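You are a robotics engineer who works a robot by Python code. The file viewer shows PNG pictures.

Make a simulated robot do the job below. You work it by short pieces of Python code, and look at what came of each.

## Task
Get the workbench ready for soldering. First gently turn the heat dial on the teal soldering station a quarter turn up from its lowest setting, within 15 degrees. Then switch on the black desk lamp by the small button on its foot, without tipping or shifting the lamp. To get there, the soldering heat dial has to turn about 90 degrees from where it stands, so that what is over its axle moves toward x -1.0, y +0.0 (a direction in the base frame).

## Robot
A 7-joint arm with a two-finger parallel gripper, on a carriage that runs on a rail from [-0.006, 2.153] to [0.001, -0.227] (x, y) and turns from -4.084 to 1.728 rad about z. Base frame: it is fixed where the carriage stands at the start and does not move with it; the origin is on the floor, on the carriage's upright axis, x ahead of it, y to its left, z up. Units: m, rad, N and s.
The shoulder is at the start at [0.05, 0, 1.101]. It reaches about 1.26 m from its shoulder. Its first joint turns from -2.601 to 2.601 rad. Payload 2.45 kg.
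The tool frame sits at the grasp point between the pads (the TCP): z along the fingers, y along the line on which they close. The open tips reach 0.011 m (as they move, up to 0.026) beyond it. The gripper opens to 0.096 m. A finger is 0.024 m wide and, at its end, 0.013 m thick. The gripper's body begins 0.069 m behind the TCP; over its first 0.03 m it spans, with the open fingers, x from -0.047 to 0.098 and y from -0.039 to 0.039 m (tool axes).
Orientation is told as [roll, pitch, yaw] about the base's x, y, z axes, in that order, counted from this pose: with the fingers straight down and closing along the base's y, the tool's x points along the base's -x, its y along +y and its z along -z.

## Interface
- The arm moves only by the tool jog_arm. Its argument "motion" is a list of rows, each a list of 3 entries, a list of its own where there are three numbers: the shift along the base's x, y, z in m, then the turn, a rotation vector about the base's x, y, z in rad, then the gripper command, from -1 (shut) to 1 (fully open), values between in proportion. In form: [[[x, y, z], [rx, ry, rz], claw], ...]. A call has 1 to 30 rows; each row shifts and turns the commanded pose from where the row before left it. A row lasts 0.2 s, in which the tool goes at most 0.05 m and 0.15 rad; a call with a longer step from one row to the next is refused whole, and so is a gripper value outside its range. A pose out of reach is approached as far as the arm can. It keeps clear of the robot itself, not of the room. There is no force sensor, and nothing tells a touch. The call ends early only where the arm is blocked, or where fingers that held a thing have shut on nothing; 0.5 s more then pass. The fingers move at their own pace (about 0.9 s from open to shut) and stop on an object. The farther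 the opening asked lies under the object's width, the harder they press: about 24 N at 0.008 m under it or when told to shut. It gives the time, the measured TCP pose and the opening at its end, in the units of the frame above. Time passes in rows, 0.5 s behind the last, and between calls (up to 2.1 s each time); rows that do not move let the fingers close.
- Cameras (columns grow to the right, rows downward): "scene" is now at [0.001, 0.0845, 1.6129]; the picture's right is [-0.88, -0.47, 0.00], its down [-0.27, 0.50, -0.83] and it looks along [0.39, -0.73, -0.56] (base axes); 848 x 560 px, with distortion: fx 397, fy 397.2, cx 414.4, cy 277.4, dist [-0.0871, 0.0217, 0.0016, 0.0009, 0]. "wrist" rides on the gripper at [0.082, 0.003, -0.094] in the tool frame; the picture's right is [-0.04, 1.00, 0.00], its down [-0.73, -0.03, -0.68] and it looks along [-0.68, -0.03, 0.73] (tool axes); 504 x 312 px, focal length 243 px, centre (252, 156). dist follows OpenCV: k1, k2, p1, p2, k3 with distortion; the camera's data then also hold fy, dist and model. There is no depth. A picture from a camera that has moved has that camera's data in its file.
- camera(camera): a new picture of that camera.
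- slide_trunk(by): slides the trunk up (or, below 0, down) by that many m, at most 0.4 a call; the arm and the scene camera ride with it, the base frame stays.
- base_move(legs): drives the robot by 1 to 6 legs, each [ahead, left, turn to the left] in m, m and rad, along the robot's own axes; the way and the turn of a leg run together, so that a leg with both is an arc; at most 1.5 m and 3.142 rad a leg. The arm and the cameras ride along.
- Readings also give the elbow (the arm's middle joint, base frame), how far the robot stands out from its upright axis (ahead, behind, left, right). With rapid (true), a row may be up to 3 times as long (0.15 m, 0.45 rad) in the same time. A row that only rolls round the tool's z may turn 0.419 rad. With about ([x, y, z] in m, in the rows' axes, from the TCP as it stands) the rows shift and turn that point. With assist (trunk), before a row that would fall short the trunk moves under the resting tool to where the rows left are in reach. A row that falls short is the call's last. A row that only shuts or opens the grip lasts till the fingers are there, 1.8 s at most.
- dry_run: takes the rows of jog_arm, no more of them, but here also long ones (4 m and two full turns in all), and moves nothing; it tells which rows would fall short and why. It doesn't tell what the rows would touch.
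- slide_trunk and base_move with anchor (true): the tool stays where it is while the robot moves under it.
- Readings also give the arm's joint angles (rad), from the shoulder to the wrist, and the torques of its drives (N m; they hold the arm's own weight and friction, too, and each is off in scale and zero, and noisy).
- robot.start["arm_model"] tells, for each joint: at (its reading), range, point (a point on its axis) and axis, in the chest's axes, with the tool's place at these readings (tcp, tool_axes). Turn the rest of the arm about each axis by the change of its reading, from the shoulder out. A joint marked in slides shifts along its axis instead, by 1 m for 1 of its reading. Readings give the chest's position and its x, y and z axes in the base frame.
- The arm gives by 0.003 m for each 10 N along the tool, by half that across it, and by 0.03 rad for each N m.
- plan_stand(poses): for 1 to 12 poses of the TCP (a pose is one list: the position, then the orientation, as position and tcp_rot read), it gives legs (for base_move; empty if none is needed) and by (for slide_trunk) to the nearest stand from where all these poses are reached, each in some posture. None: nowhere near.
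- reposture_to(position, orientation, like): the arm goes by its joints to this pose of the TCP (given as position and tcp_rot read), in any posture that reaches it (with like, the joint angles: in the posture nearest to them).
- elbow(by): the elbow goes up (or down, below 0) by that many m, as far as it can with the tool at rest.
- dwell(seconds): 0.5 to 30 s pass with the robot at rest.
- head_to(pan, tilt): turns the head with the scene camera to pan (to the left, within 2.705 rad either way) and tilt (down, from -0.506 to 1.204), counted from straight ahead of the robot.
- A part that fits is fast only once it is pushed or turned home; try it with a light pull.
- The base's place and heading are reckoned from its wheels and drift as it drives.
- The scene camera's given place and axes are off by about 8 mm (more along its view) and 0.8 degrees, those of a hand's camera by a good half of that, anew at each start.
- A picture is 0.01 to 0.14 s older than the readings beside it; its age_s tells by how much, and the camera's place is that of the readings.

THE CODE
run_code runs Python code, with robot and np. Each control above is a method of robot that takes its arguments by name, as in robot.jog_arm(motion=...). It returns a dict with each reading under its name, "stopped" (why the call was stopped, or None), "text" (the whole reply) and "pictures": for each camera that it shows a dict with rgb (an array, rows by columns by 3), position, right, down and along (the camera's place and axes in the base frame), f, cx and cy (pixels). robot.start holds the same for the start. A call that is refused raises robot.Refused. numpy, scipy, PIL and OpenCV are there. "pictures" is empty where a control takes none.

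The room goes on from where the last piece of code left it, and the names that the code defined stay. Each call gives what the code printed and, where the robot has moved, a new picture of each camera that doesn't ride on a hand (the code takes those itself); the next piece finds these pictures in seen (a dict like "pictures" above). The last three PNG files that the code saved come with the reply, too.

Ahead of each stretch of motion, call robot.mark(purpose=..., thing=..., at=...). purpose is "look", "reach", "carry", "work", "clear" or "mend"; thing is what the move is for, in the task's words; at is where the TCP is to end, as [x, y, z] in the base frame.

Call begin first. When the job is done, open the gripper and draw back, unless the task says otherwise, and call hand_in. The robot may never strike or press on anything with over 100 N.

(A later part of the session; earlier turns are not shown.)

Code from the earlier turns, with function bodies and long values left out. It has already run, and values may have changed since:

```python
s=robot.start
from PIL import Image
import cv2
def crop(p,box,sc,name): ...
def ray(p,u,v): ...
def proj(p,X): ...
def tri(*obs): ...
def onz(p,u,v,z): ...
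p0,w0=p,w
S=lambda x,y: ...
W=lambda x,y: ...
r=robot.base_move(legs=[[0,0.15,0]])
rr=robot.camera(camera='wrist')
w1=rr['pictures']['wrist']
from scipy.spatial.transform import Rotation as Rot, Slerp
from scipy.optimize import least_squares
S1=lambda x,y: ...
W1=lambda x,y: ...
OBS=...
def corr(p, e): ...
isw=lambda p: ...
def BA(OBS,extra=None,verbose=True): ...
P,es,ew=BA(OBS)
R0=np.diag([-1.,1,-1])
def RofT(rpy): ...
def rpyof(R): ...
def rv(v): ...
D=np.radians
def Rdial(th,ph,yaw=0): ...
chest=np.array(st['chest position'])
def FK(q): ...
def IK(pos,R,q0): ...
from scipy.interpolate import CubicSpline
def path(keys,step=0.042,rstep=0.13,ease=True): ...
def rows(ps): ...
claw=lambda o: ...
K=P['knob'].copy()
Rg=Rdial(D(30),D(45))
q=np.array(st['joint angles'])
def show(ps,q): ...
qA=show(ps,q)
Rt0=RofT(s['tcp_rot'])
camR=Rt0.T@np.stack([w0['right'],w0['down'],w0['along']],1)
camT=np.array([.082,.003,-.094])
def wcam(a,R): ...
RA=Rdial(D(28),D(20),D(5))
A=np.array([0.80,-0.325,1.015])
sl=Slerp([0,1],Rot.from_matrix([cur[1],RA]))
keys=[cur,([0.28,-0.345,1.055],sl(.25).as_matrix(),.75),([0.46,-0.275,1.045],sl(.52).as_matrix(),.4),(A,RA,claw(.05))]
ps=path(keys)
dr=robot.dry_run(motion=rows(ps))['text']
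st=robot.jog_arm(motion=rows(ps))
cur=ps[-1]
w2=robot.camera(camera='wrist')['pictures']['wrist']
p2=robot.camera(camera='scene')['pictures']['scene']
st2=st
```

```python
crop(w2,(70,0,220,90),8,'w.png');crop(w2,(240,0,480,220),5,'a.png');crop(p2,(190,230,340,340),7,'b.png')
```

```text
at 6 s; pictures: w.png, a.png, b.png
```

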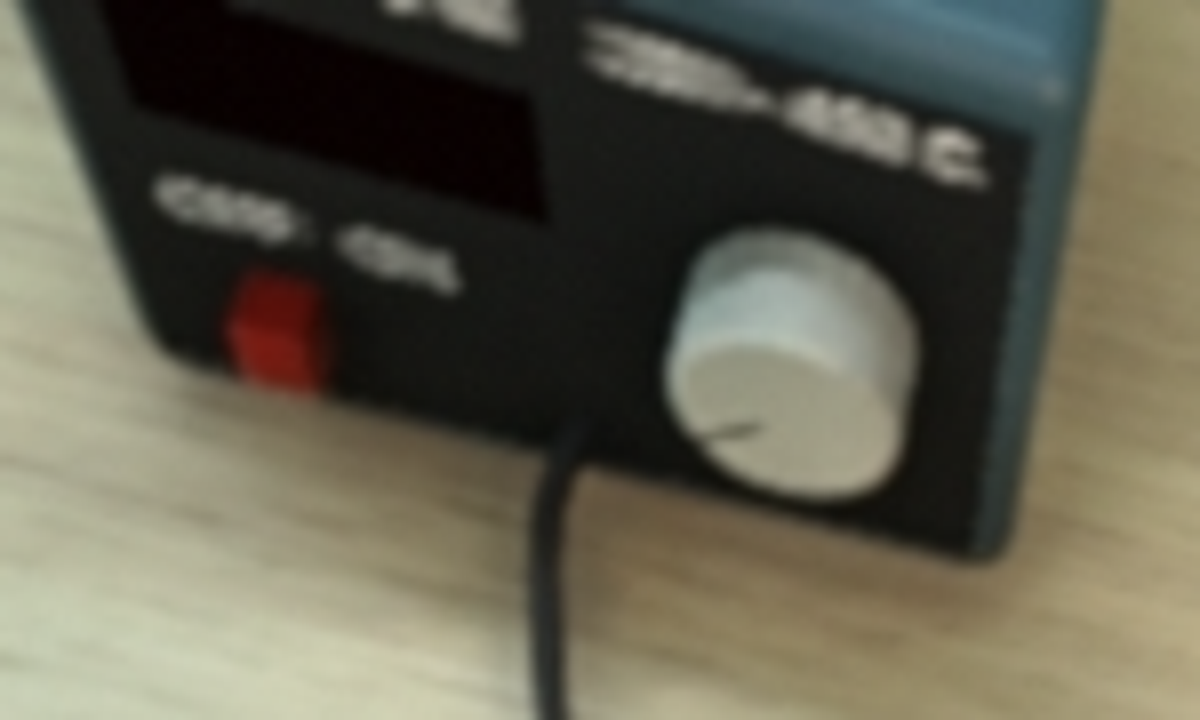

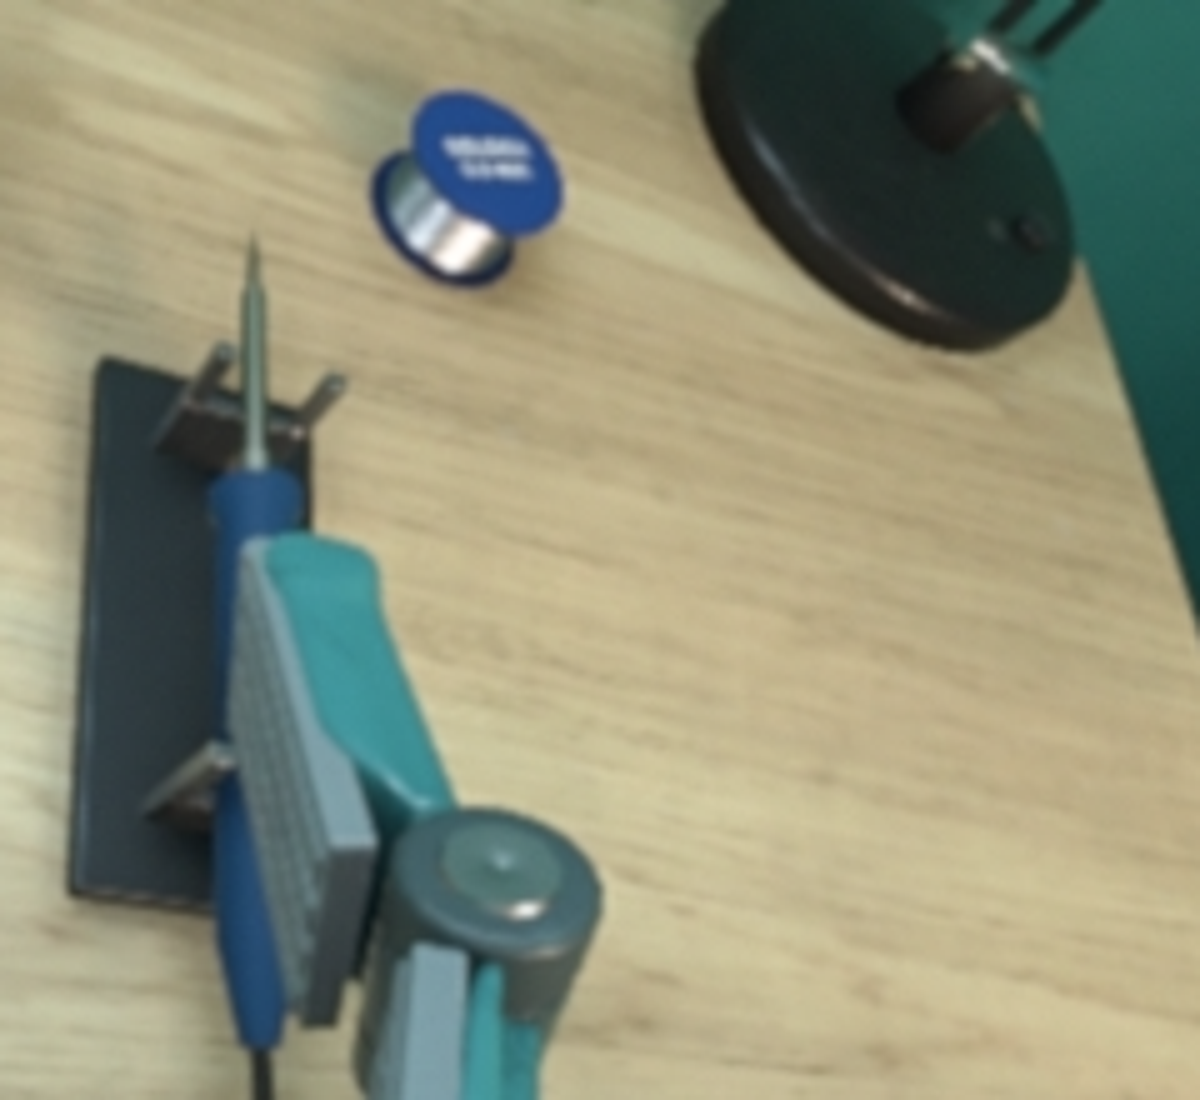

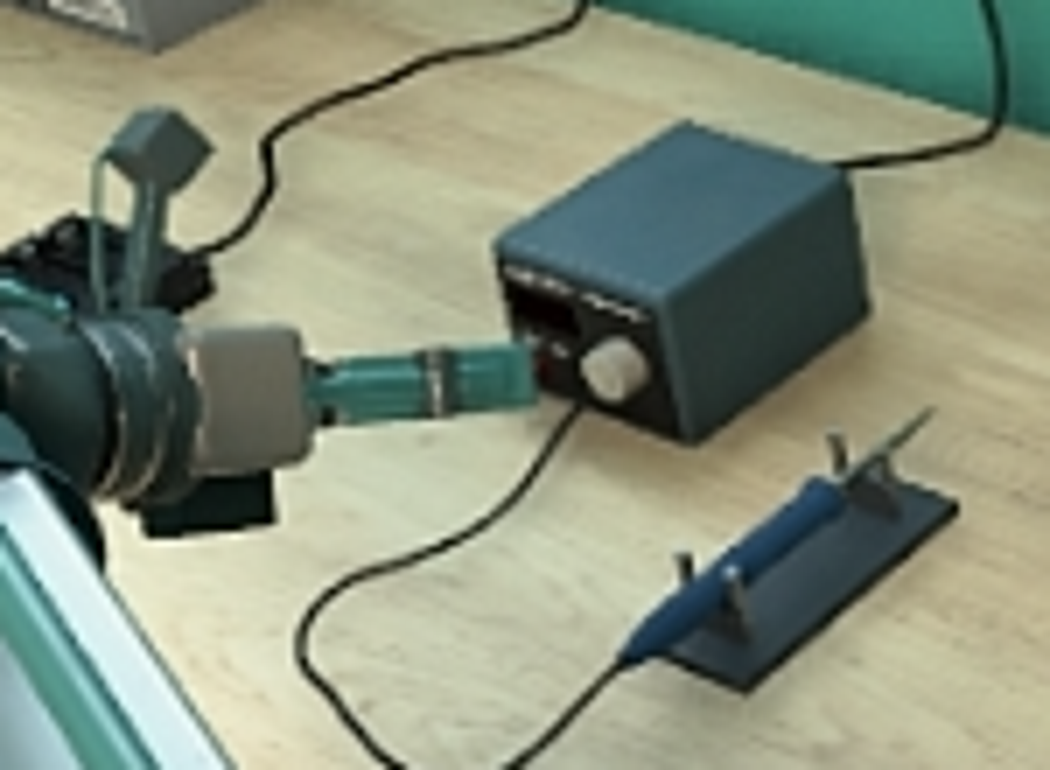

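```python
W2=lambda x,y:(w2,70+x/8-.5,y/8-.5)
W2b=lambda x,y:(w2,240+x/5-.5,y/5-.5)
S2=lambda x,y:(p2,190+x/7-.5,230+y/7-.5)
OBS['knob']+=[W2(786,420)]
OBS['sf']+=[W2(1003,562)]
OBS['spool']+=[W2b(488,163)]
OBS['tip']+=[W2b(253,230)]
OBS['tail']+=[W2b(262,1047)]
OBS['button']+=[W2b(1035,228)]
OBS['iron3']=[W2b(102,358),S(415,622),W1(513,548)]
OBS['iron4']=[W2b(70,892),W1(618,547)]
OBS['red']=[W2(277,350),(p0,210+20.0-.5,255+53-.5),S1(264,533)]
OBS['cable']=[W2(578,430),(p0,210+28.5-.5,255+57.5-.5)]
OBS['stop']=[W2(1050,88),(p0,210+38-.5,255+43.5-.5),S2(662,300)]
P,es,ew=BA(OBS)
```

```text
cost 33.044510074938806 es [ 0.0057  0.0047  0.002   0.0016 -0.0081 -0.0092] ew [-0.0001  0.0078  0.0012  0.0083 -0.0028  0.0081] sd [0.0034 0.004  0.0033 0.004  0.0024 0.0045]
corner [ 0.3312 -0.781   0.8775] [0.0032 0.0042 0.0049] [0.2, 0.3, 0.1, 0.2]
button [ 0.4015 -0.6466  0.902 ] [0.0023 0.0037 0.0045] [0.3, 0.4, 0.3, 0.4, 0.8]
spool [ 0.6391 -0.5833  0.9026] [0.0026 0.0036 0.0046] [0.4, 0.2, 0.5, 0.4, 0.1]
pivot [ 0.4428 -0.6846  0.9261] [0.0033 0.0038 0.0047] [0.3, 0.7, 0.6, 0.9]
sb [ 0.828  -0.5958  0.8838] [0.0041 0.0039 0.0051] [0.4, 0.2, 0.3, 0.3]
sf [ 0.8247 -0.4692  0.886 ] [0.0029 0.0036 0.005 ] [0.2, 0.7, 0.6, 0.1, 0.3]
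knob [ 0.8508 -0.4502  0.9253] [0.003  0.0036 0.0049] [0.8, 0.2, 0.5, 0.9, 0.5]
iron1 [ 0.6925 -0.3548  0.8833] [0.0036 0.0035 0.0052] [0.2, 0.4, 0.5]
iron2 [ 0.6914 -0.4926  0.8827] [0.0033 0.0035 0.0049] [0.1, 0.2, 0.4, 0.3]
tip [ 0.7197 -0.5153  0.9135] [0.0027 0.0037 0.0048] [0.6, 0.6, 2.0, 1.4]
tail [ 0.7178 -0.3212  0.9138] [0.0027 0.0031 0.0048] [0.2, 0.4, 0.9, 0.2]
elbow [ 0.4333 -0.7344  1.1478] [0.0149 0.0296 0.0166] [0.3, 0.4]
top [ 0.476  -0.5097  1.3196] [0.0117 0.016  0.0086] [0.0, 0.1]
attach [ 0.4583 -0.5238  1.2854] [0.0122 0.0176 0.0098] [0.6, 0.7]
rimL [ 0.5216 -0.4158  1.235 ] [0.0109 0.0119 0.0091] [0.2, 0.2]
rimR [ 0.4249 -0.5025  1.2011] [0.0105 0.0159 0.0109] [0.2, 0.2]
iron3 [ 0.7461 -0.4944  0.8831] [0.0028 0.0038 0.0051] [0.4, 3.8, 1.7]
iron4 [ 0.7484 -0.3533  0.8875] [0.0027 0.0032 0.0051] [0.2, 0.4]
red [ 0.9096 -0.4577  0.9048] [0.0036 0.0046 0.0059] [0.2, 0.4, 0.2]
cable [ 0.8777 -0.4616  0.8993] [0.0032 0.0044 0.0058] [0.1, 0.2]
stop [ 0.8277 -0.4711  0.9611] [0.003  0.004  0.0049] [0.1, 0.2, 0.3]
at 6 s; pictures: none, as the robot has not moved
```

```python
def shiftp(p,d):
    q=dict(p);Rz=rv(d[3:6]);c=np.array([0,0,0.]) if len(d)==6 else p['position']
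    q['position']=Rz@(p['position']-c)+c+d[:3]
    for k in('right','down','along'): q[k]=Rz@p[k]
    return q
def BA(OBS,extra=None,verbose=True,only=None):
    names=list(OBS);pics=[]
    for n in names:
        for o in OBS[n]:
            if not any(o[0] is q for q in pics): pics.append(o[0])
    ix=lambda p:[i for i,q in enumerate(pics) if q is p][0]
    n0=15+6*len(pics)
    x0=np.concatenate([np.zeros(n0)]+[tri(*OBS[n])[0] for n in names])
    def cams(x):
        out=[]
        for i,p in enumerate(pics):
            q=corr(p,x[6:12] if isw(p) else x[:6]);q=corr(q,x[15+6*i:21+6*i])
            if p is p0 or p is w0: q=shiftp(q,np.array([x[12],x[13],0,0,0,x[14]]))
            out.append(q)
        return out
    def f(x):
        res=[x[:3]/0.012,x[3:6]/0.008,x[6:9]/0.007,x[9:12]/0.004,x[12:15]/[.002,.004,.004],(x[15:n0].reshape(-1,6)/[.001,.001,.001,.0005,.0005,.0005]).ravel()]
        C=cams(x);P={n:x[n0+3*i:n0+3+3*i] for i,n in enumerate(names)}
        for n in names:
            for (p,u,v) in OBS[n]: res.append((proj(C[ix(p)],P[n])[0]-[u,v])/0.6)
        if extra: res.append(extra(P,x))
        return np.concatenate(res)
    so=least_squares(f,x0,loss='soft_l1',f_scale=2,x_scale=0.003,max_nfev=40);x=so.x
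    sd=np.sqrt(np.diag(np.linalg.inv(so.jac.T@so.jac)));C=cams(x)
    P={n:x[n0+3*i:n0+3+3*i] for i,n in enumerate(names)}
    print('cost',so.cost,'es',x[:6].round(4),'ew',x[6:12].round(4),'sd',sd[6:12].round(4),'odo',x[12:15].round(4))
    for i,n in enumerate(names):
        if only is None or n in only: print(n,P[n].round(4),sd[n0+3*i:n0+3+3*i].round(4),[np.linalg.norm(proj(C[ix(p)],P[n])[0]-[u,v]).round(1).item() for p,u,v in OBS[n]])
    return P,x[:6],x[6:12]
OBS['iron3']=[W2b(102,358),W1(513,548)];OBS.pop('tip')
P,es,ew=BA(OBS)
tc=wcam(np.zeros(3),np.eye(3))
def onplane(p,u,v,n,d):
    o,r=ray(p,u,v);n=np.array(n,float);return o+r*(d-o@n)/(r@n)
for e in (np.zeros(6),ew):
  t_=corr(tc,e);print()
  for nm,(x,y,yy) in dict(Lup=(372,224,-.0255),Llo=(389,295,-.0255),Rup=(577,216,.0255),Rlo=(571,290,.0255),L0up=(268,259,-.048),L0lo=(298,328,-.048),R0up=(682,247,.048),R0lo=(665,317,.048)).items():
    print(nm,onplane(t_,x/2-.5,y/2-.5,[0,1,0],yy).round(4))
crop(w2,(100,100,380,312),4,'w.png');crop(w1,(0,110,460,260),2.6,'a.png')
```

```text
cost 16.59877106184512 es [ 0.0066  0.0043 -0.0013  0.0019 -0.0073 -0.0087] ew [ 0.0006  0.0062 -0.0031  0.0077 -0.0028  0.0075] sd [0.0036 0.0039 0.0049 0.0046 0.0031 0.0044] odo [-0.     -0.0012  0.0011]
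corner [ 0.3327 -0.7837  0.8774] [0.0035 0.0065 0.0052] [0.2, 0.1, 0.1, 0.2]
button [ 0.4029 -0.6483  0.9014] [0.0027 0.0053 0.0047] [0.3, 0.3, 0.2, 0.6, 1.0]
spool [ 0.6405 -0.5842  0.9019] [0.0034 0.0049 0.0047] [0.4, 0.1, 0.4, 0.7, 0.2]
pivot [ 0.4439 -0.6859  0.9261] [0.0035 0.0056 0.0048] [0.2, 0.6, 0.5, 0.8]
sb [ 0.8284 -0.5957  0.8834] [0.0052 0.0052 0.0052] [0.5, 0.1, 0.2, 0.2]
sf [ 0.8262 -0.4696  0.8847] [0.0043 0.0044 0.0051] [0.1, 0.6, 0.4, 0.3, 0.1]
knob [ 0.8523 -0.4506  0.9242] [0.0046 0.0044 0.005 ] [0.5, 0.3, 0.4, 0.5, 0.3]
iron1 [ 0.6919 -0.3548  0.8824] [0.004  0.0038 0.0053] [0.1, 0.3, 0.3]
iron2 [ 0.6916 -0.493   0.882 ] [0.004  0.0045 0.0051] [0.1, 0.2, 0.5, 0.4]
tail [ 0.7178 -0.3215  0.9123] [0.0033 0.0034 0.0049] [0.3, 0.4, 0.6, 0.1]
elbow [ 0.434  -0.7338  1.1486] [0.0131 0.0264 0.0146] [0.3, 0.4]
top [ 0.478  -0.5113  1.3185] [0.0106 0.0148 0.0078] [0.0, 0.0]
attach [ 0.46   -0.5252  1.2845] [0.0109 0.0161 0.0089] [0.5, 0.6]
rimL [ 0.5236 -0.4176  1.2332] [0.01   0.0111 0.0083] [0.3, 0.3]
rimR [ 0.4264 -0.5041  1.2001] [0.0094 0.0144 0.0098] [0.1, 0.1]
iron3 [ 0.7488 -0.4927  0.885 ] [0.0038 0.0045 0.0051] [0.1, 0.2]
iron4 [ 0.7489 -0.3535  0.886 ] [0.0036 0.0036 0.0052] [0.0, 0.1]
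red [ 0.9124 -0.4595  0.9016] [0.0055 0.0053 0.006 ] [0.1, 0.3, 0.1]
cable [ 0.88   -0.4632  0.8967] [0.005  0.0051 0.0059] [0.1, 0.4]
stop [ 0.8293 -0.4724  0.9596] [0.0044 0.0048 0.0049] [0.0, 0.1, 0.1]

Lup [ 0.0301 -0.0255 -0.0103]
Llo [ 0.0123 -0.0255 -0.0114]
Rup [-0.0115  0.0255  0.0572]
Rlo [-0.048   0.0255  0.0596]
L0up [ 0.0241 -0.048  -0.0126]
L0lo [ 0.0048 -0.048  -0.0132]
R0up [0.0043 0.048  0.0142]
R0lo [-0.0213  0.048   0.0138]

Lup [ 0.0114 -0.0255  0.0216]
Llo [-0.0119 -0.0255  0.0207]
Rup [0.0195 0.0255 0.0092]
Rlo [-0.0028  0.0255  0.0097]
L0up [ 0.0111 -0.048   0.0081]
L0lo [-0.0117 -0.048   0.0076]
R0up [0.0154 0.048  0.0017]
R0lo [-0.0051  0.048   0.001 ]
at 6 s; pictures: w.png, a.png
```

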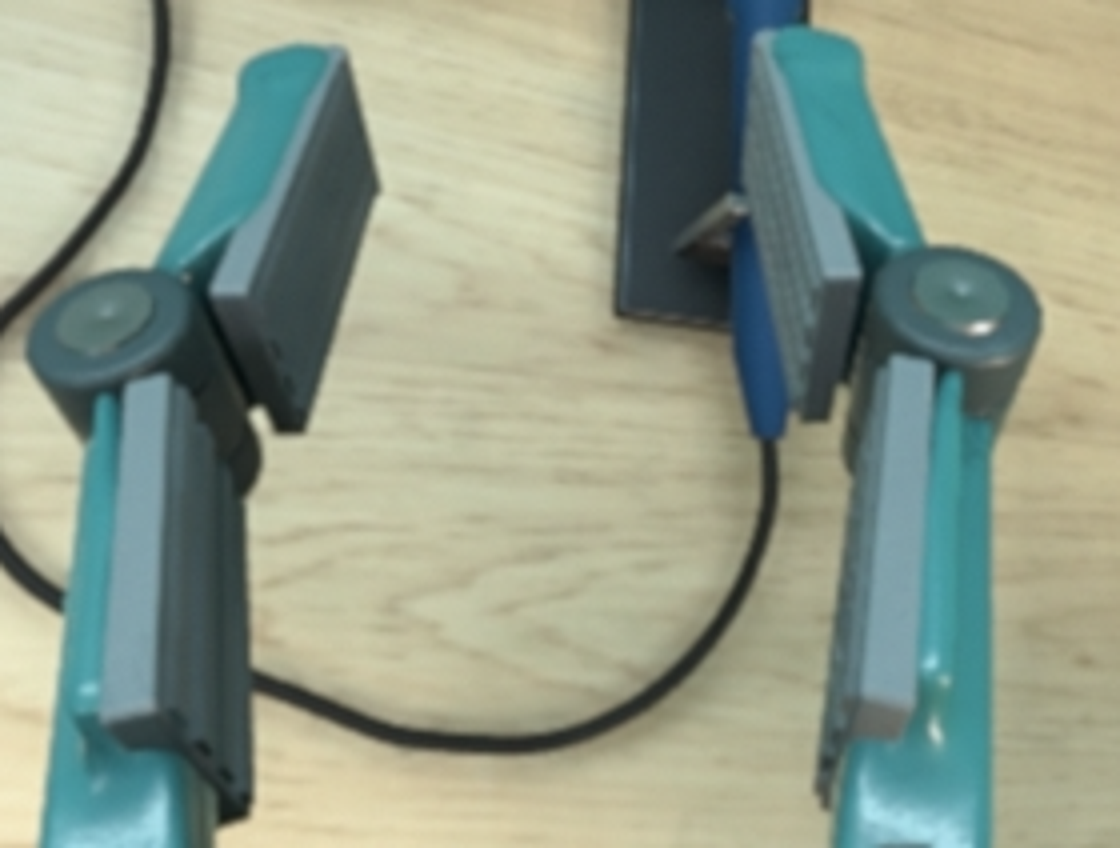

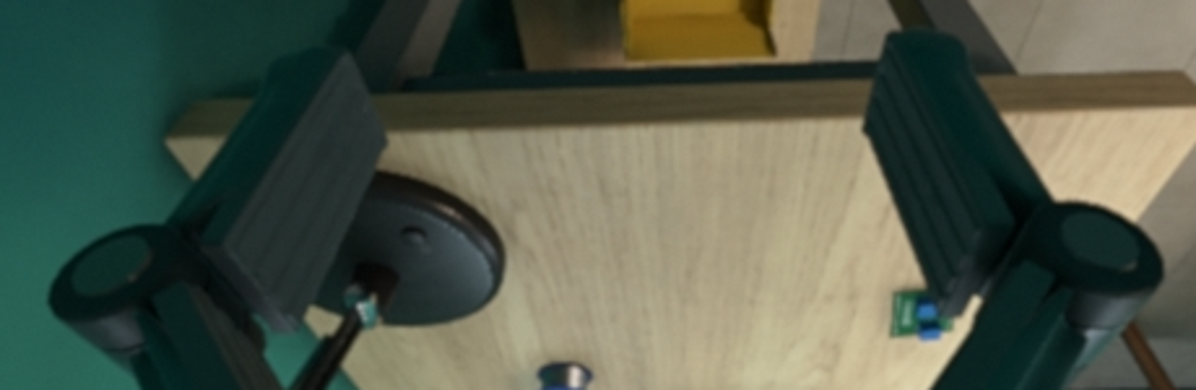

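```python
F2=lambda x,y:np.array([100+x/4-.5,100+y/4-.5]);F1=lambda x,y:np.array([x/2.6-.5,110+y/2.6-.5])
def fres(e,g):
    h,L,z1,z2,kx,ky,kz,do=g;t_=corr(tc,e);a=.048+do;b=.0253+do
    pts=[([h,-b,z2],F2(343,47)),([-h,-b,z2],F2(380,188)),([h,-b,z2-L],F2(246,296)),([-h,-b,z2-L],F2(305,432)),
     ([h,b,z2],F2(754,33)),([h,b,z2-L],F2(826,279)),([-h,b,z2-L],F2(803,421)),
     ([kx,-b-ky,z2-kz],F2(106,313)),([kx,b+ky,z2-kz],F2(962,289)),
     ([h,-a,z1],F1(349,52)),([-h,-a,z1],F1(388,143)),([-h,-a,z1-L],F1(296,331)),
     ([h,a,z1],F1(888,36)),([-h,a,z1],F1(863,128)),([-h,a,z1-L],F1(940,317))]
    return np.concatenate([(proj(t_,np.array([q[0] for q in pts]))-np.array([q[1] for q in pts])).ravel()/.5,[(z1-.0107)/.0006,do/.0003,(h-.0115)/.001]])
g0=np.array([.0115,.04,.011,.024,.014,.012,.045,0])
so=least_squares(lambda x:np.r_[fres(x[:6],x[6:]),x[:3]/.007,x[3:6]/.005],np.r_[np.zeros(6),g0],x_scale=.003)
print(so.cost,so.x.round(4),np.sqrt(np.diag(np.linalg.inv(so.jac.T@so.jac))).round(4));print(so.fun.round(1))
Cov=np.linalg.inv(so.jac.T@so.jac)[:6,:6];Lw=np.linalg.cholesky(np.linalg.inv(Cov)).T;ef=so.x[:6].copy();gf=so.x[6:].copy()
ex=lambda P,x:Lw@(x[6:12]-ef)
P,es,ew=BA(OBS,ex)
```

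```text
80.00818705575064 [ 0.0201  0.0061 -0.0019  0.0063 -0.0022  0.0092  0.0113  0.0441  0.0106
  0.0243  0.0128  0.0123  0.0476  0.0019] [0.0039 0.0033 0.0014 0.0004 0.0006 0.0007 0.0001 0.0003 0.0006 0.0006
 0.0011 0.0007 0.0011 0.0002]
[ 0.3  2.2 -1.4 -1.   3.3 -1.1  2.   1.8  3.7  2.2 -3.8 -0.8 -3.3  0.9
  0.   0.1 -0.  -0.1 -1.9 -0.9 -1.9 -2.4  0.6  1.8  0.9 -2.1  2.4 -1.9
 -0.5  0.7 -0.2  6.2 -0.2  2.9  0.9 -0.3  1.3 -0.4  1.8]
cost 25.172417583926368 es [ 0.0071  0.0058 -0.0003  0.0015 -0.0058 -0.0074] ew [ 0.0019  0.0043 -0.0014  0.0066 -0.0042  0.0092] sd [0.0023 0.0023 0.0013 0.0003 0.001  0.0007] odo [ 0.0001 -0.0015  0.0008]
corner [ 0.332  -0.786   0.8747] [0.0023 0.0025 0.0026] [0.2, 0.1, 0.1, 0.2]
button [ 0.4028 -0.6509  0.8984] [0.0012 0.0013 0.0013] [0.3, 0.2, 0.2, 0.6, 1.1]
spool [ 0.6409 -0.5875  0.899 ] [0.0011 0.0015 0.0012] [0.4, 0.2, 0.4, 0.8, 0.2]
pivot [ 0.4437 -0.6886  0.9233] [0.0023 0.0017 0.0018] [0.2, 0.6, 0.5, 0.8]
sb [ 0.8295 -0.5995  0.8799] [0.0029 0.0021 0.0021] [0.5, 0.1, 0.3, 0.2]
sf [ 0.8275 -0.4732  0.8813] [0.001  0.0017 0.0017] [0.1, 0.5, 0.4, 0.4, 0.1]
knob [ 0.8539 -0.4542  0.9209] [0.001  0.0017 0.0017] [0.5, 0.4, 0.4, 0.4, 0.2]
iron1 [ 0.693  -0.3577  0.8792] [0.0024 0.0016 0.0021] [0.1, 0.3, 0.3]
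iron2 [ 0.6924 -0.4961  0.8787] [0.0022 0.0017 0.0018] [0.1, 0.2, 0.5, 0.4]
tail [ 0.7186 -0.3239  0.9094] [0.0009 0.001  0.0015] [0.3, 0.3, 0.8, 0.2]
elbow [ 0.4334 -0.7362  1.1464] [0.0128 0.0259 0.014 ] [0.3, 0.4]
top [ 0.4779 -0.5133  1.3165] [0.0102 0.0143 0.0067] [0.0, 0.0]
attach [ 0.4598 -0.5272  1.2824] [0.0106 0.0157 0.008 ] [0.5, 0.6]
rimL [ 0.5239 -0.4198  1.2309] [0.0096 0.0106 0.0073] [0.3, 0.3]
rimR [ 0.4262 -0.5061  1.1979] [0.0091 0.014  0.009 ] [0.1, 0.1]
iron3 [ 0.7496 -0.496   0.8819] [0.001  0.0018 0.0017] [0.0, 0.1]
iron4 [ 0.7498 -0.3561  0.8827] [0.0009 0.0012 0.002 ] [0.1, 0.2]
red [ 0.9148 -0.4638  0.8978] [0.002  0.003  0.0034] [0.1, 0.2, 0.1]
cable [ 0.8818 -0.4671  0.8932] [0.0015 0.0029 0.0034] [0.1, 0.4]
stop [ 0.8305 -0.476   0.9569] [0.0008 0.0023 0.0019] [0.1, 0.2, 0.1]
at 6 s; pictures: none, as the robot has not moved
```

```python
K=P['knob'].copy();TH=D(30)
def gpose(K,ph,yaw=0,depth=.009,drop=.003):
    R=Rdial(TH,ph,yaw);Ry=rv([0,0,yaw])@rv([0,ph,0])
    tip=K+Ry@np.array([0,-depth,-drop])
    return tip-.0255*R[:,2],R
G,Rg=gpose(K,D(45));B=G-.05*Rg[:,2]
ps=path([cur,(B,Rg,claw(.043))],step=.03,rstep=.11);print(G,B,len(ps))
robot.mark(purpose='reach',thing='heat dial on the teal soldering station',at=B.tolist())
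st=robot.jog_arm(motion=rows(ps));print(st['text']);cur=ps[-1]
w3=robot.camera(camera='wrist')['pictures']['wrist'];p3=robot.camera(camera='scene')['pictures']['scene'];st3=st
print({k:v for k,v in w3.items() if k!='rgb'});print(proj(corr(w3,ew),K))
print('err',np.array(st['position'])-B,Rot.from_matrix(RofT(st['tcp_rot'])@Rg.T).as_rotvec())
crop(w3,(0,0,504,312),2,'w.png');crop(w3,(130,20,310,170),6,'a.png')
```

```text
[ 0.86076692 -0.44116444  0.92778896] [ 0.87844459 -0.39786317  0.94546662] 7
time: 7.7
position: [0.8799, -0.3964, 0.9453]
tcp_rot: [1.11, 0.659, 2.461]
opening: 0.042
joint angles: [0.377, 1.491, 0.258, 0.258, -1.211, -1.552, -2.351]
joint torques: [-2.05, 31.84, -4.31, -3.07, -1.25, 0.07, -0.07]
elbow: [0.8619, -0.1736, 1.0302]
joints allow a turn about the tool's z of: [5.236, -0.524]
trunk travel left (down, up): [-0.606, 0.104]
robot x, y, heading: [0.0012, 0.1523, -0.002]
stands out: [1.006, 0.218, 2.215, 0.586]
chest position: [-0.0006, 0.1486, 1.1007]
chest axes: [[1.0, 0.0, 0.0], [0.0, 1.0, 0.0], [0.0, 0.0, 1.0]]
head pan, tilt: [-1.077, 0.599]
{'position': array([ 0.961 , -0.3577,  1.0293]), 'right': array([-0.73  ,  0.0192,  0.6832]), 'down': array([-0.1898,  0.9545, -0.2297]), 'along': array([-0.6566, -0.2974, -0.6932]), 'f': 243.0, 'cx': 252.0, 'cy': 156.0, 'age_s': 0.044}
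[[244.76475591  93.60324173]]
err [ 0.00145541  0.00146317 -0.00016662] [-0.00171241  0.0014671   0.00238057]
at 8 s; pictures: scene, w.png, a.png
```

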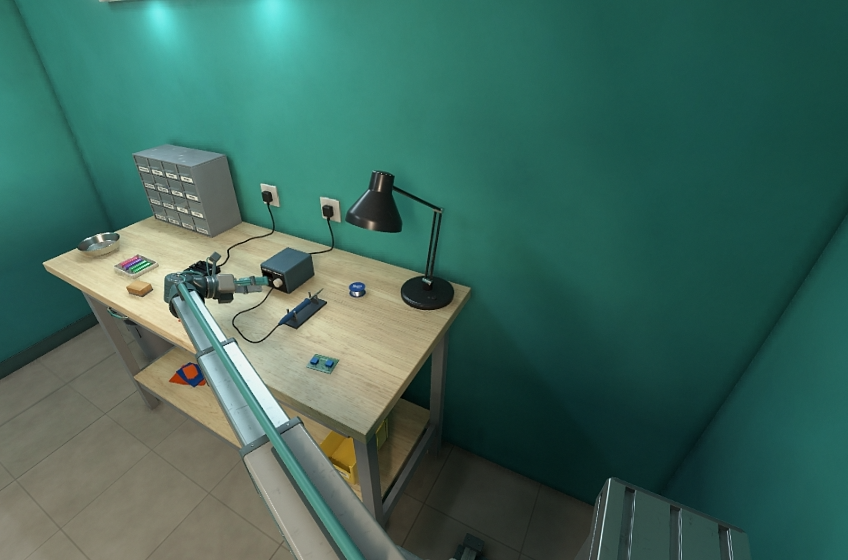

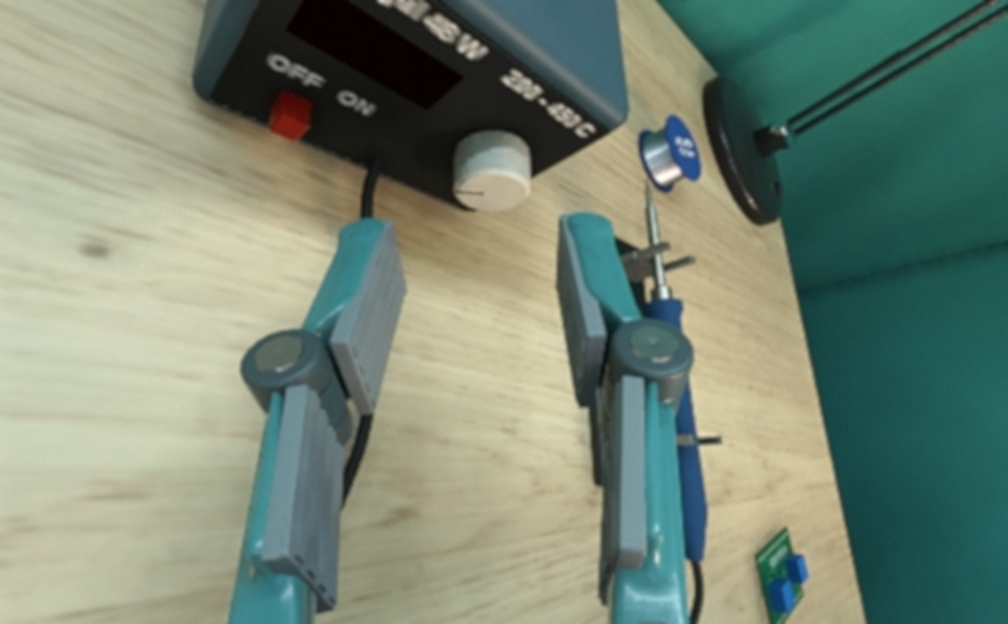

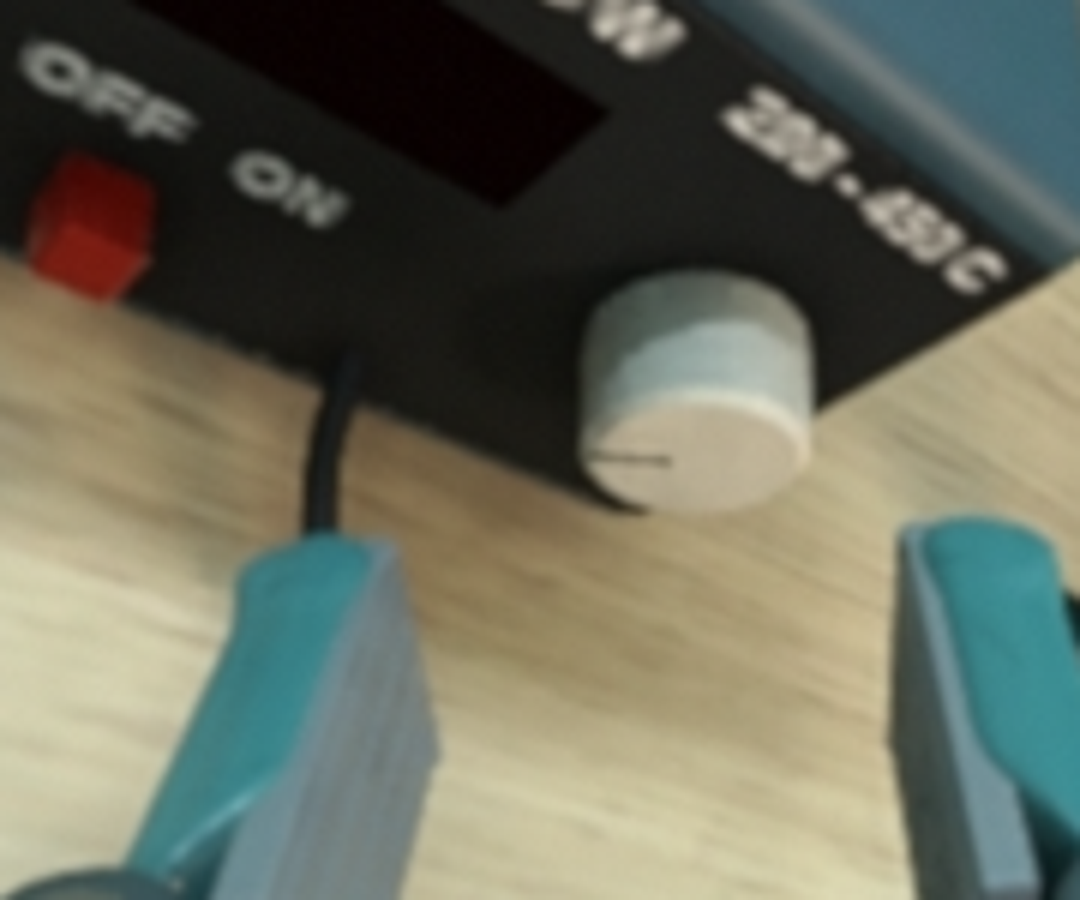

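```python
W3=lambda x,y:(w3,130+x/6-.5,20+y/6-.5);W3h=lambda x,y:(w3,x/2-.5,y/2-.5)
OBS['knob']+=[W3(696,455)]
OBS['d1']=[W2(530,95),W3(611,113)];OBS['d2']=[W2(549,222),W3(501,210)];OBS['d3']=[W2(137,102),W3h(287,31)]
OBS['pin']=[W2(765,426),W3(672,462)];OBS['pout']=[W2(698,438),W3(590,457)]
OBS['spool']+=[W3h(683,148)];OBS['knot']=[(w2,116/2-.5,171/2-.5),W3h(95,249)]
OBS['C']=[W2(950,160),W3(975,268)]
P,es,ew=BA(OBS,ex,only=['knob','d1','d2','d3','pin','pout','spool','knot','C','sf','sb','stop','button','pivot'])
K=P['knob'].copy()
def overlay(p,pts,box,sc,name):
    im=np.array(Image.fromarray(p['rgb']).crop(box).resize((int((box[2]-box[0])*sc),int((box[3]-box[1])*sc)),Image.BICUBIC))
    for u,v in proj(corr(p,ew if isw(p) else es),np.array(pts)): cv2.circle(im,(int((u+.5-box[0])*sc),int((v+.5-box[1])*sc)),2,(255,0,255),-1)
    Image.fromarray(im).save(name)
a_=np.linspace(0,2*np.pi,48);ring=lambda c,r_:c+r_*np.stack([np.cos(a_),0*a_,np.sin(a_)],1)
pts=np.r_[ring(K,.0138),ring(K-[0,.018,0],.0138),[K]]
overlay(w3,pts,(200,45,290,125),10,'a.png');overlay(w2,pts,(135,15,205,75),12,'b.png')
def ptr(i,o):
    a=onplane(corr(i[0],ew),i[1],i[2],[0,1,0],K[1]);b=onplane(corr(o[0],ew),o[1],o[2],[0,1,0],K[1]);d=b-a
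    return np.degrees(np.arctan2(-d[0],d[2]))
print('pointer',[ptr(i,o) for i,o in zip(OBS['pin'],OBS['pout'])])
```

```text
cost 27.705103835407154 es [ 0.0067  0.0052 -0.      0.0019 -0.0061 -0.0075] ew [ 0.0009  0.0051 -0.0017  0.0065 -0.0046  0.0094] sd [0.0019 0.0018 0.0012 0.0002 0.0009 0.0007] odo [ 0.     -0.0015  0.0009]
button [ 0.403  -0.6505  0.8984] [0.0012 0.0011 0.0011] [0.3, 0.3, 0.2, 0.6, 1.1]
spool [ 0.6411 -0.5868  0.899 ] [0.001  0.0011 0.0009] [0.4, 0.2, 0.4, 0.7, 0.3, 0.2]
pivot [ 0.4439 -0.6882  0.9232] [0.0023 0.0015 0.0017] [0.2, 0.6, 0.5, 0.8]
sb [ 0.8295 -0.5987  0.8803] [0.0029 0.0017 0.0018] [0.5, 0.1, 0.2, 0.2]
sf [ 0.8275 -0.4724  0.8817] [0.0009 0.0013 0.0013] [0.1, 0.5, 0.4, 0.3, 0.1]
knob [ 0.8536 -0.4533  0.9215] [0.0006 0.001  0.0009] [0.4, 0.4, 0.3, 0.5, 0.3, 0.1]
stop [ 0.8305 -0.4753  0.957 ] [0.0007 0.0021 0.0018] [0.1, 0.2, 0.0]
d1 [ 0.8826 -0.4682  0.9422] [0.0006 0.0012 0.0009] [0.1, 0.1]
d2 [ 0.8825 -0.4685  0.9245] [0.0006 0.0012 0.001 ] [0.2, 0.1]
d3 [ 0.9241 -0.4687  0.9245] [0.0006 0.0013 0.0011] [0.3, 0.2]
pin [ 0.856  -0.4522  0.9202] [0.0007 0.0011 0.001 ] [0.2, 0.1]
pout [ 0.8636 -0.4521  0.9152] [0.0007 0.0011 0.0011] [0.2, 0.2]
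knot [ 0.9482 -0.4195  0.8756] [0.0007 0.0011 0.0016] [0.4, 0.2]
C [ 0.8394 -0.4683  0.951 ] [0.0007 0.0012 0.0009] [0.7, 0.5]
pointer [np.float64(-123.80752527454517), np.float64(-125.0518148407894)]
at 8 s; pictures: a.png, b.png
```

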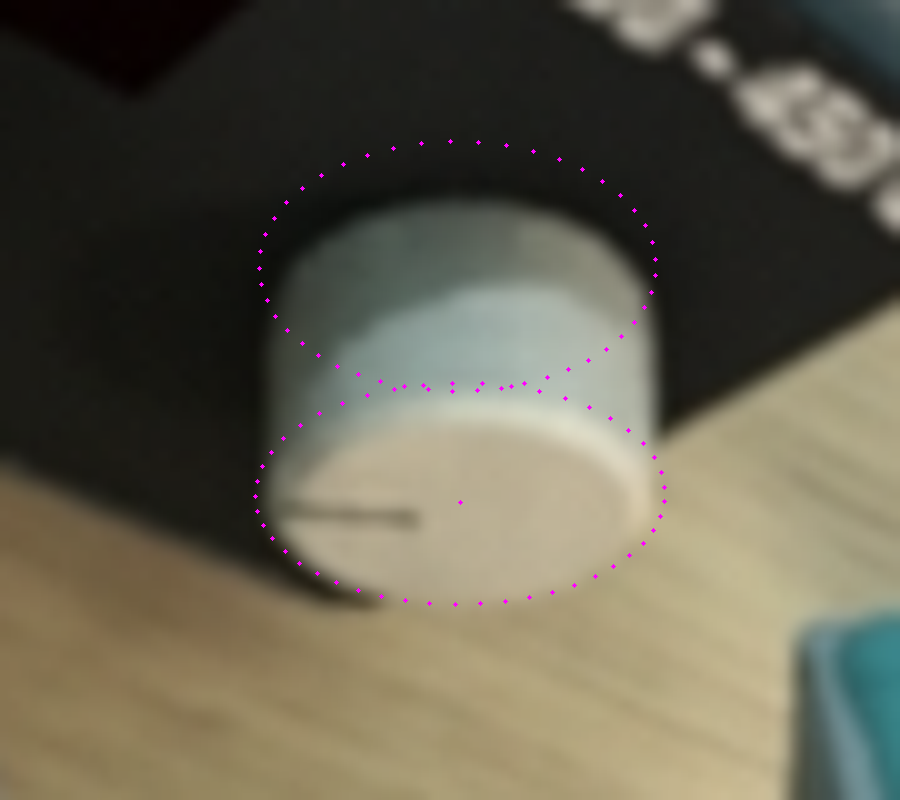

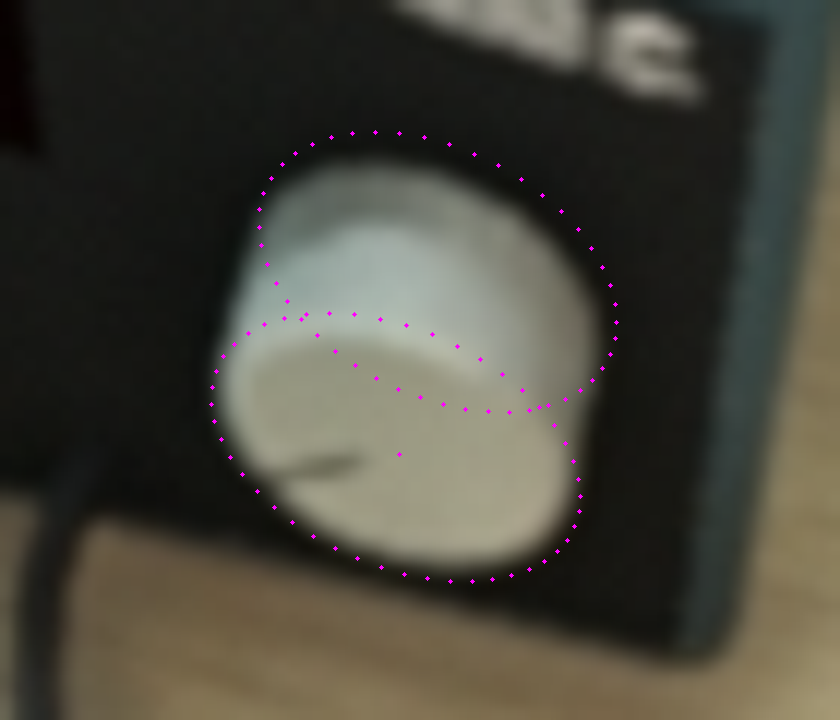

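```python
K=np.array([.8538,-.4525,.9217])
for w_,s_,c_ in((w2,st2,(A,RA)),(w3,st3,(B,Rg))):
    print('cam-based',(w_['position']-RofT(s_['tcp_rot'])@camT-c_[0]).round(4),'read',(np.array(s_['position'])-c_[0]).round(4),'fk',(FK(s_['joint angles'])[0]-c_[0]).round(4))
off=np.array([.0012,.0012,.0003])
cur=(cur[0]+off,cur[1],cur[2])
gp=lambda ph:gpose(K,D(ph),0,.0065,.005)
G,Rg=gp(45)
ps=path([cur,(G,Rg,cur[2])],step=.014)
robot.mark(purpose='reach',thing='heat dial on the teal soldering station',at=G.tolist())
st=robot.jog_arm(motion=rows(ps));print(st['text']);cur=ps[-1]
w4=robot.camera(camera='wrist')['pictures']['wrist'];st4=st
print('err',np.array(st['position'])-G,Rot.from_matrix(RofT(st['tcp_rot'])@Rg.T).as_rotvec())
pts=np.r_[ring(K,.013),ring(K-[0,.016,0],.013),[K]]
overlay(w4,pts,(150,70,340,200),6,'a.png');crop(w4,(0,0,504,312),2,'w.png')
```

```text
cam-based [-0.0003 -0.0009 -0.0021] read [0.002  0.0014 0.0011] fk [0.0015 0.0009 0.0004]
cam-based [ 0.0012 -0.0006 -0.0015] read [ 0.0015  0.0015 -0.0002] fk [-0.0009  0.0003  0.0012]
time: 9.2
position: [0.8597, -0.4376, 0.9278]
tcp_rot: [1.11, 0.659, 2.461]
opening: 0.042
joint angles: [0.422, 1.471, 0.258, 0.258, -1.215, -1.501, -2.349]
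joint torques: [-1.36, 31.52, -5.24, -2.93, -1.29, 0.15, -0.14]
elbow: [0.8445, -0.2081, 1.0164]
joints allow a turn about the tool's z of: [5.236, -0.524]
trunk travel left (down, up): [-0.606, 0.104]
robot x, y, heading: [0.0012, 0.1523, -0.002]
stands out: [0.985, 0.219, 2.215, 0.613]
chest position: [-0.0006, 0.1486, 1.1007]
chest axes: [[1.0, 0.0, 0.0], [0.0, 1.0, 0.0], [0.0, 0.0, 1.0]]
head pan, tilt: [-1.077, 0.599]
err [ 0.00041992 -0.00068365  0.00061992] [-0.00171241  0.0014671   0.00238057]
at 9 s; pictures: scene, a.png, w.png
```

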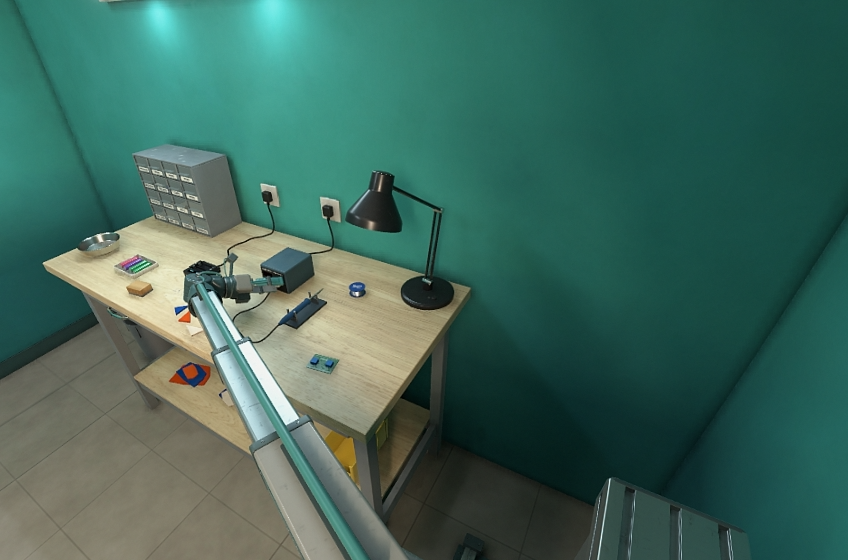

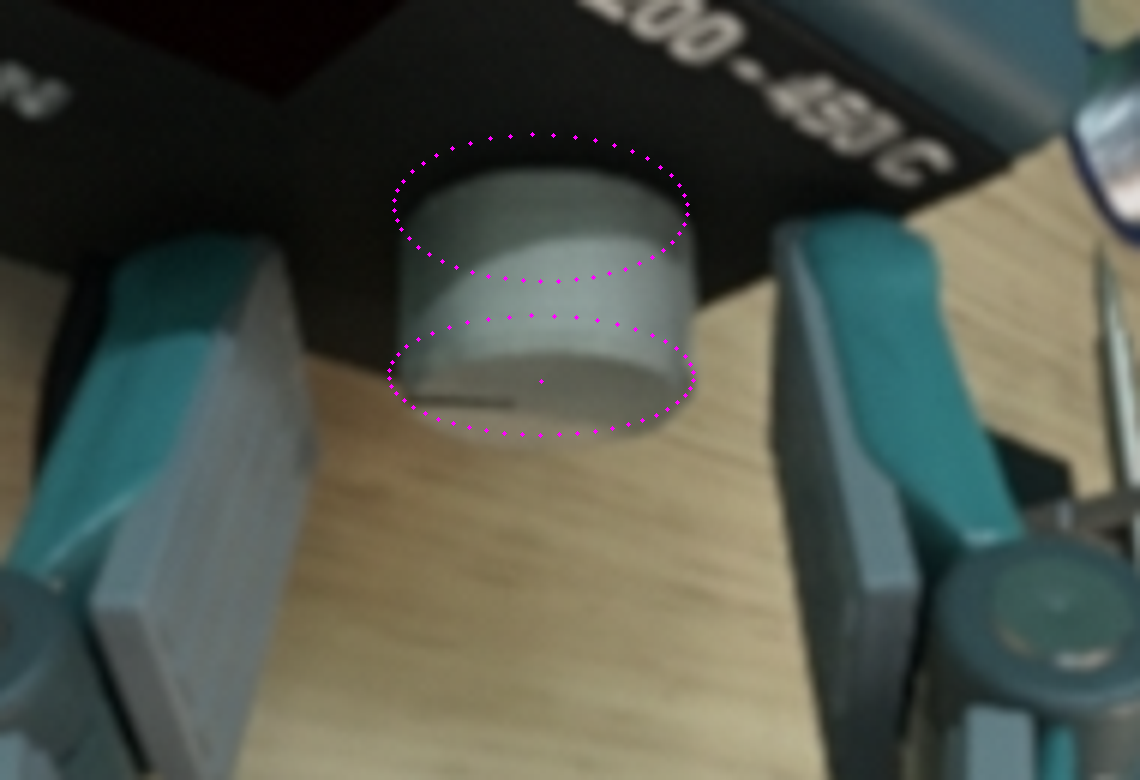

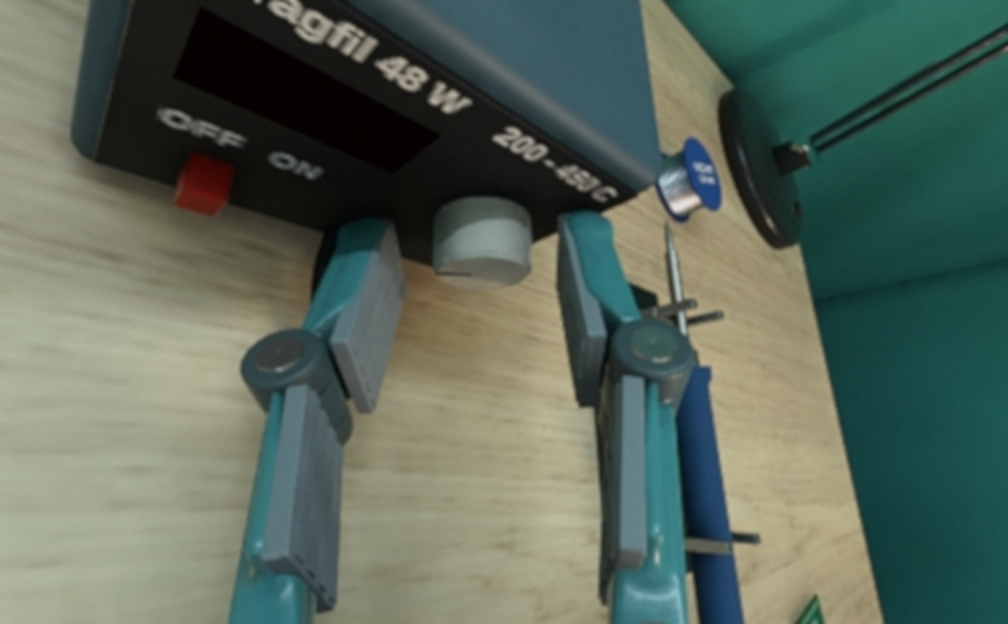

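```python
W4=lambda x,y:(w4,150+x/6-.5,70+y/6-.5);W4h=lambda x,y:(w4,x/2-.5,y/2-.5)
OBS['knob']+=[W4(547,397)];OBS['d2']+=[W4(277,100)];OBS['d1']+=[W4h(442,135)];OBS['d3']+=[W4h(173,76)]
OBS['pin']+=[W4(517,404)];OBS['spool']+=[W4h(704,174)];OBS['C']+=[W4(922,162)]
for w_,s_,c_ in((w2,st2,A+off),(w3,st3,B+off),(w4,st4,G)):
    w_.setdefault('pos_raw',w_['position'].copy())
    R_=RofT(s_['tcp_rot']);print('camT',(R_.T@(w_['pos_raw']-c_)).round(4),'read',(np.array(s_['position'])-c_).round(4))
    w_['position']=c_+R_@camT
P,es,ew=BA(OBS,ex,only=['knob','d1','d2','d3','pin','pout','spool','knot','C','button','pivot'])
R_=RofT(st4['tcp_rot'])
print('knob in tool',R_.T@(P['knob']-G),'planned',Rg.T@(K-G))
print('upper corner',G+R_@[.012,0,.026])
K2=P['knob'].copy();pts=np.r_[ring(K2,.013),ring(K2-[0,.0145,0],.013),[K2]]
overlay(w4,pts,(150,70,340,200),6,'a.png');overlay(w3,pts,(200,45,290,125),8,'b.png')
```

```text
camT [ 0.0805  0.0038 -0.0909] read [0.0008 0.0002 0.0008]
camT [ 0.0818  0.0017 -0.0918] read [ 0.0003  0.0003 -0.0005]
camT [ 0.0803  0.0027 -0.0925] read [ 0.0004 -0.0007  0.0006]
cost 33.34738798256212 es [ 0.0066  0.003   0.0011  0.0039 -0.0068 -0.0108] ew [-0.0022  0.0071 -0.0023  0.0062 -0.0052  0.0095] sd [0.0018 0.0018 0.0012 0.0002 0.0009 0.0007] odo [ 0.0002 -0.0008  0.0009]
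button [ 0.4025 -0.649   0.9   ] [0.0012 0.0011 0.0011] [0.3, 0.4, 0.3, 0.6, 1.2]
spool [ 0.6412 -0.5848  0.9008] [0.001  0.001  0.0008] [0.4, 0.2, 0.4, 0.5, 0.5, 0.3, 0.2]
pivot [ 0.444  -0.6868  0.9243] [0.0023 0.0015 0.0017] [0.2, 0.6, 0.6, 0.8]
knob [ 0.8545 -0.451   0.9237] [0.0006 0.0009 0.0008] [0.4, 0.4, 0.4, 0.6, 0.3, 0.3, 0.2]
d1 [ 0.8834 -0.4657  0.9447] [0.0006 0.0011 0.0008] [0.2, 0.3, 0.3]
d2 [ 0.8835 -0.4659  0.9269] [0.0006 0.0011 0.0009] [0.4, 0.2, 0.3]
d3 [ 0.9248 -0.4659  0.9272] [0.0005 0.0012 0.0011] [0.4, 0.2, 0.2]
pin [ 0.8569 -0.45    0.9226] [0.0007 0.001  0.0009] [0.1, 0.2, 0.1]
pout [ 0.8645 -0.4497  0.9177] [0.0007 0.0011 0.001 ] [0.2, 0.1]
knot [ 0.9485 -0.4172  0.8787] [0.0006 0.001  0.0015] [0.0, 0.0]
C [ 0.8405 -0.466   0.9534] [0.0007 0.001  0.0007] [0.7, 0.3, 0.3]
knob in tool [0.00200838 0.00091176 0.01512123] planned [ 1.08012702e-03 -5.26853400e-19  1.73708349e-02]
upper corner [ 0.85750139 -0.46544044  0.92538765]
at 9 s; pictures: a.png, b.png
```

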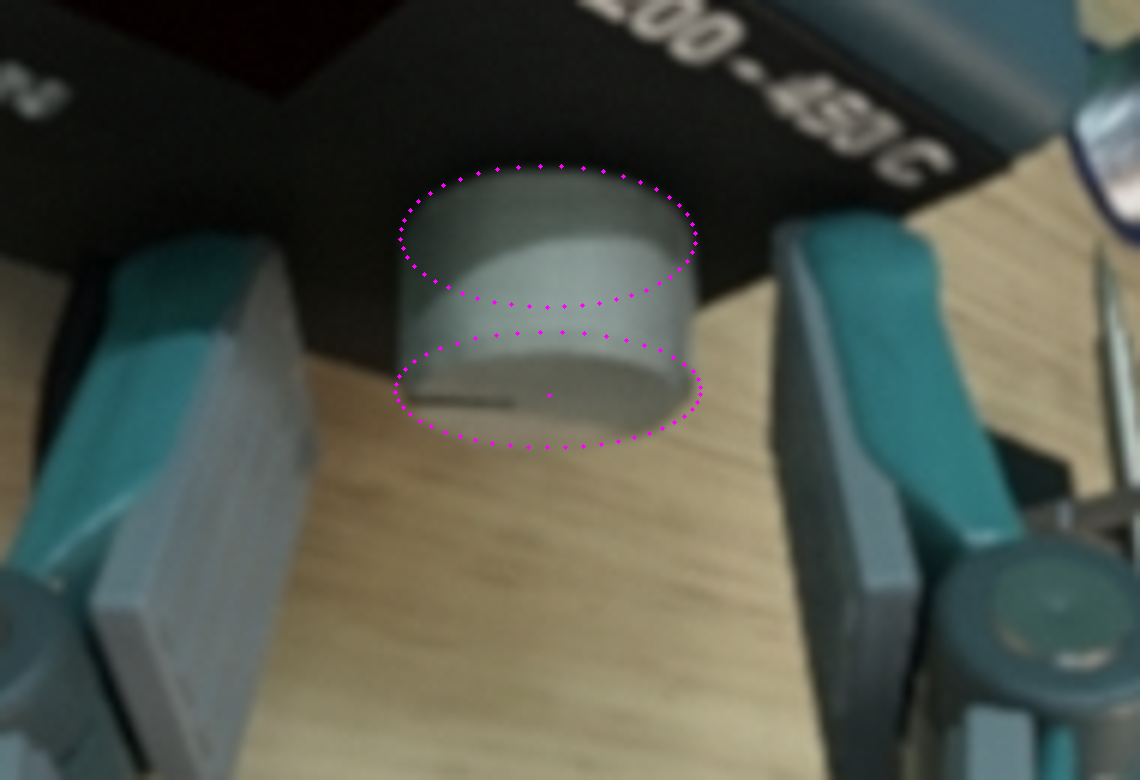

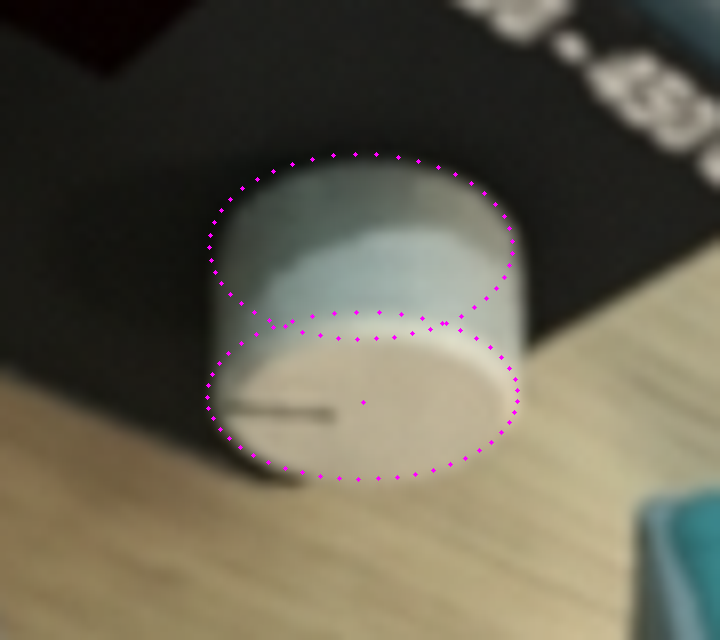

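```python
K=np.array([.8546,-.4510,.9232]);G,Rg=gp(45)
robot.mark(purpose='reach',thing='heat dial on the teal soldering station',at=G.tolist())
gc=claw(.0205)
st=robot.jog_arm(motion=[[(G-cur[0]).tolist(),[0,0,0],claw(.033)],[[0,0,0],[0,0,0],gc]]);print(st['text']);cur=(G,Rg,gc)
w5=robot.camera(camera='wrist')['pictures']['wrist'];st5=st
crop(w5,(150,70,340,200),6,'a.png');crop(w5,(0,0,504,312),2,'w.png')
ang=np.r_[0,np.cumsum(np.r_[1.5,3,[4.5]*18,3,1.5])];turn=[gp(45-a)+(gc,) for a in ang];print(ang[-1],robot.dry_run(motion=rows(turn))['text'])
```

```text
time: 9.8
position: [0.8586, -0.4353, 0.929]
tcp_rot: [1.109, 0.656, 2.452]
opening: 0.0248
joint angles: [0.421, 1.473, 0.258, 0.258, -1.215, -1.511, -2.347]
joint torques: [-2.45, 32.43, -3.46, -2.39, -1.12, 0.32, -0.11]
elbow: [0.8468, -0.2064, 1.0119]
joints allow a turn about the tool's z of: [5.236, -0.524]
trunk travel left (down, up): [-0.606, 0.104]
robot x, y, heading: [0.0012, 0.1523, -0.002]
stands out: [0.987, 0.219, 2.215, 0.613]
chest position: [-0.0007, 0.1485, 1.1007]
chest axes: [[1.0, -0.0003, 0.0001], [0.0003, 1.0, 0.0001], [-0.0001, -0.0001, 1.0]]
head pan, tilt: [-1.077, 0.599]
90.0 every row is in reach
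at 10 s; pictures: scene, a.png, w.png
```

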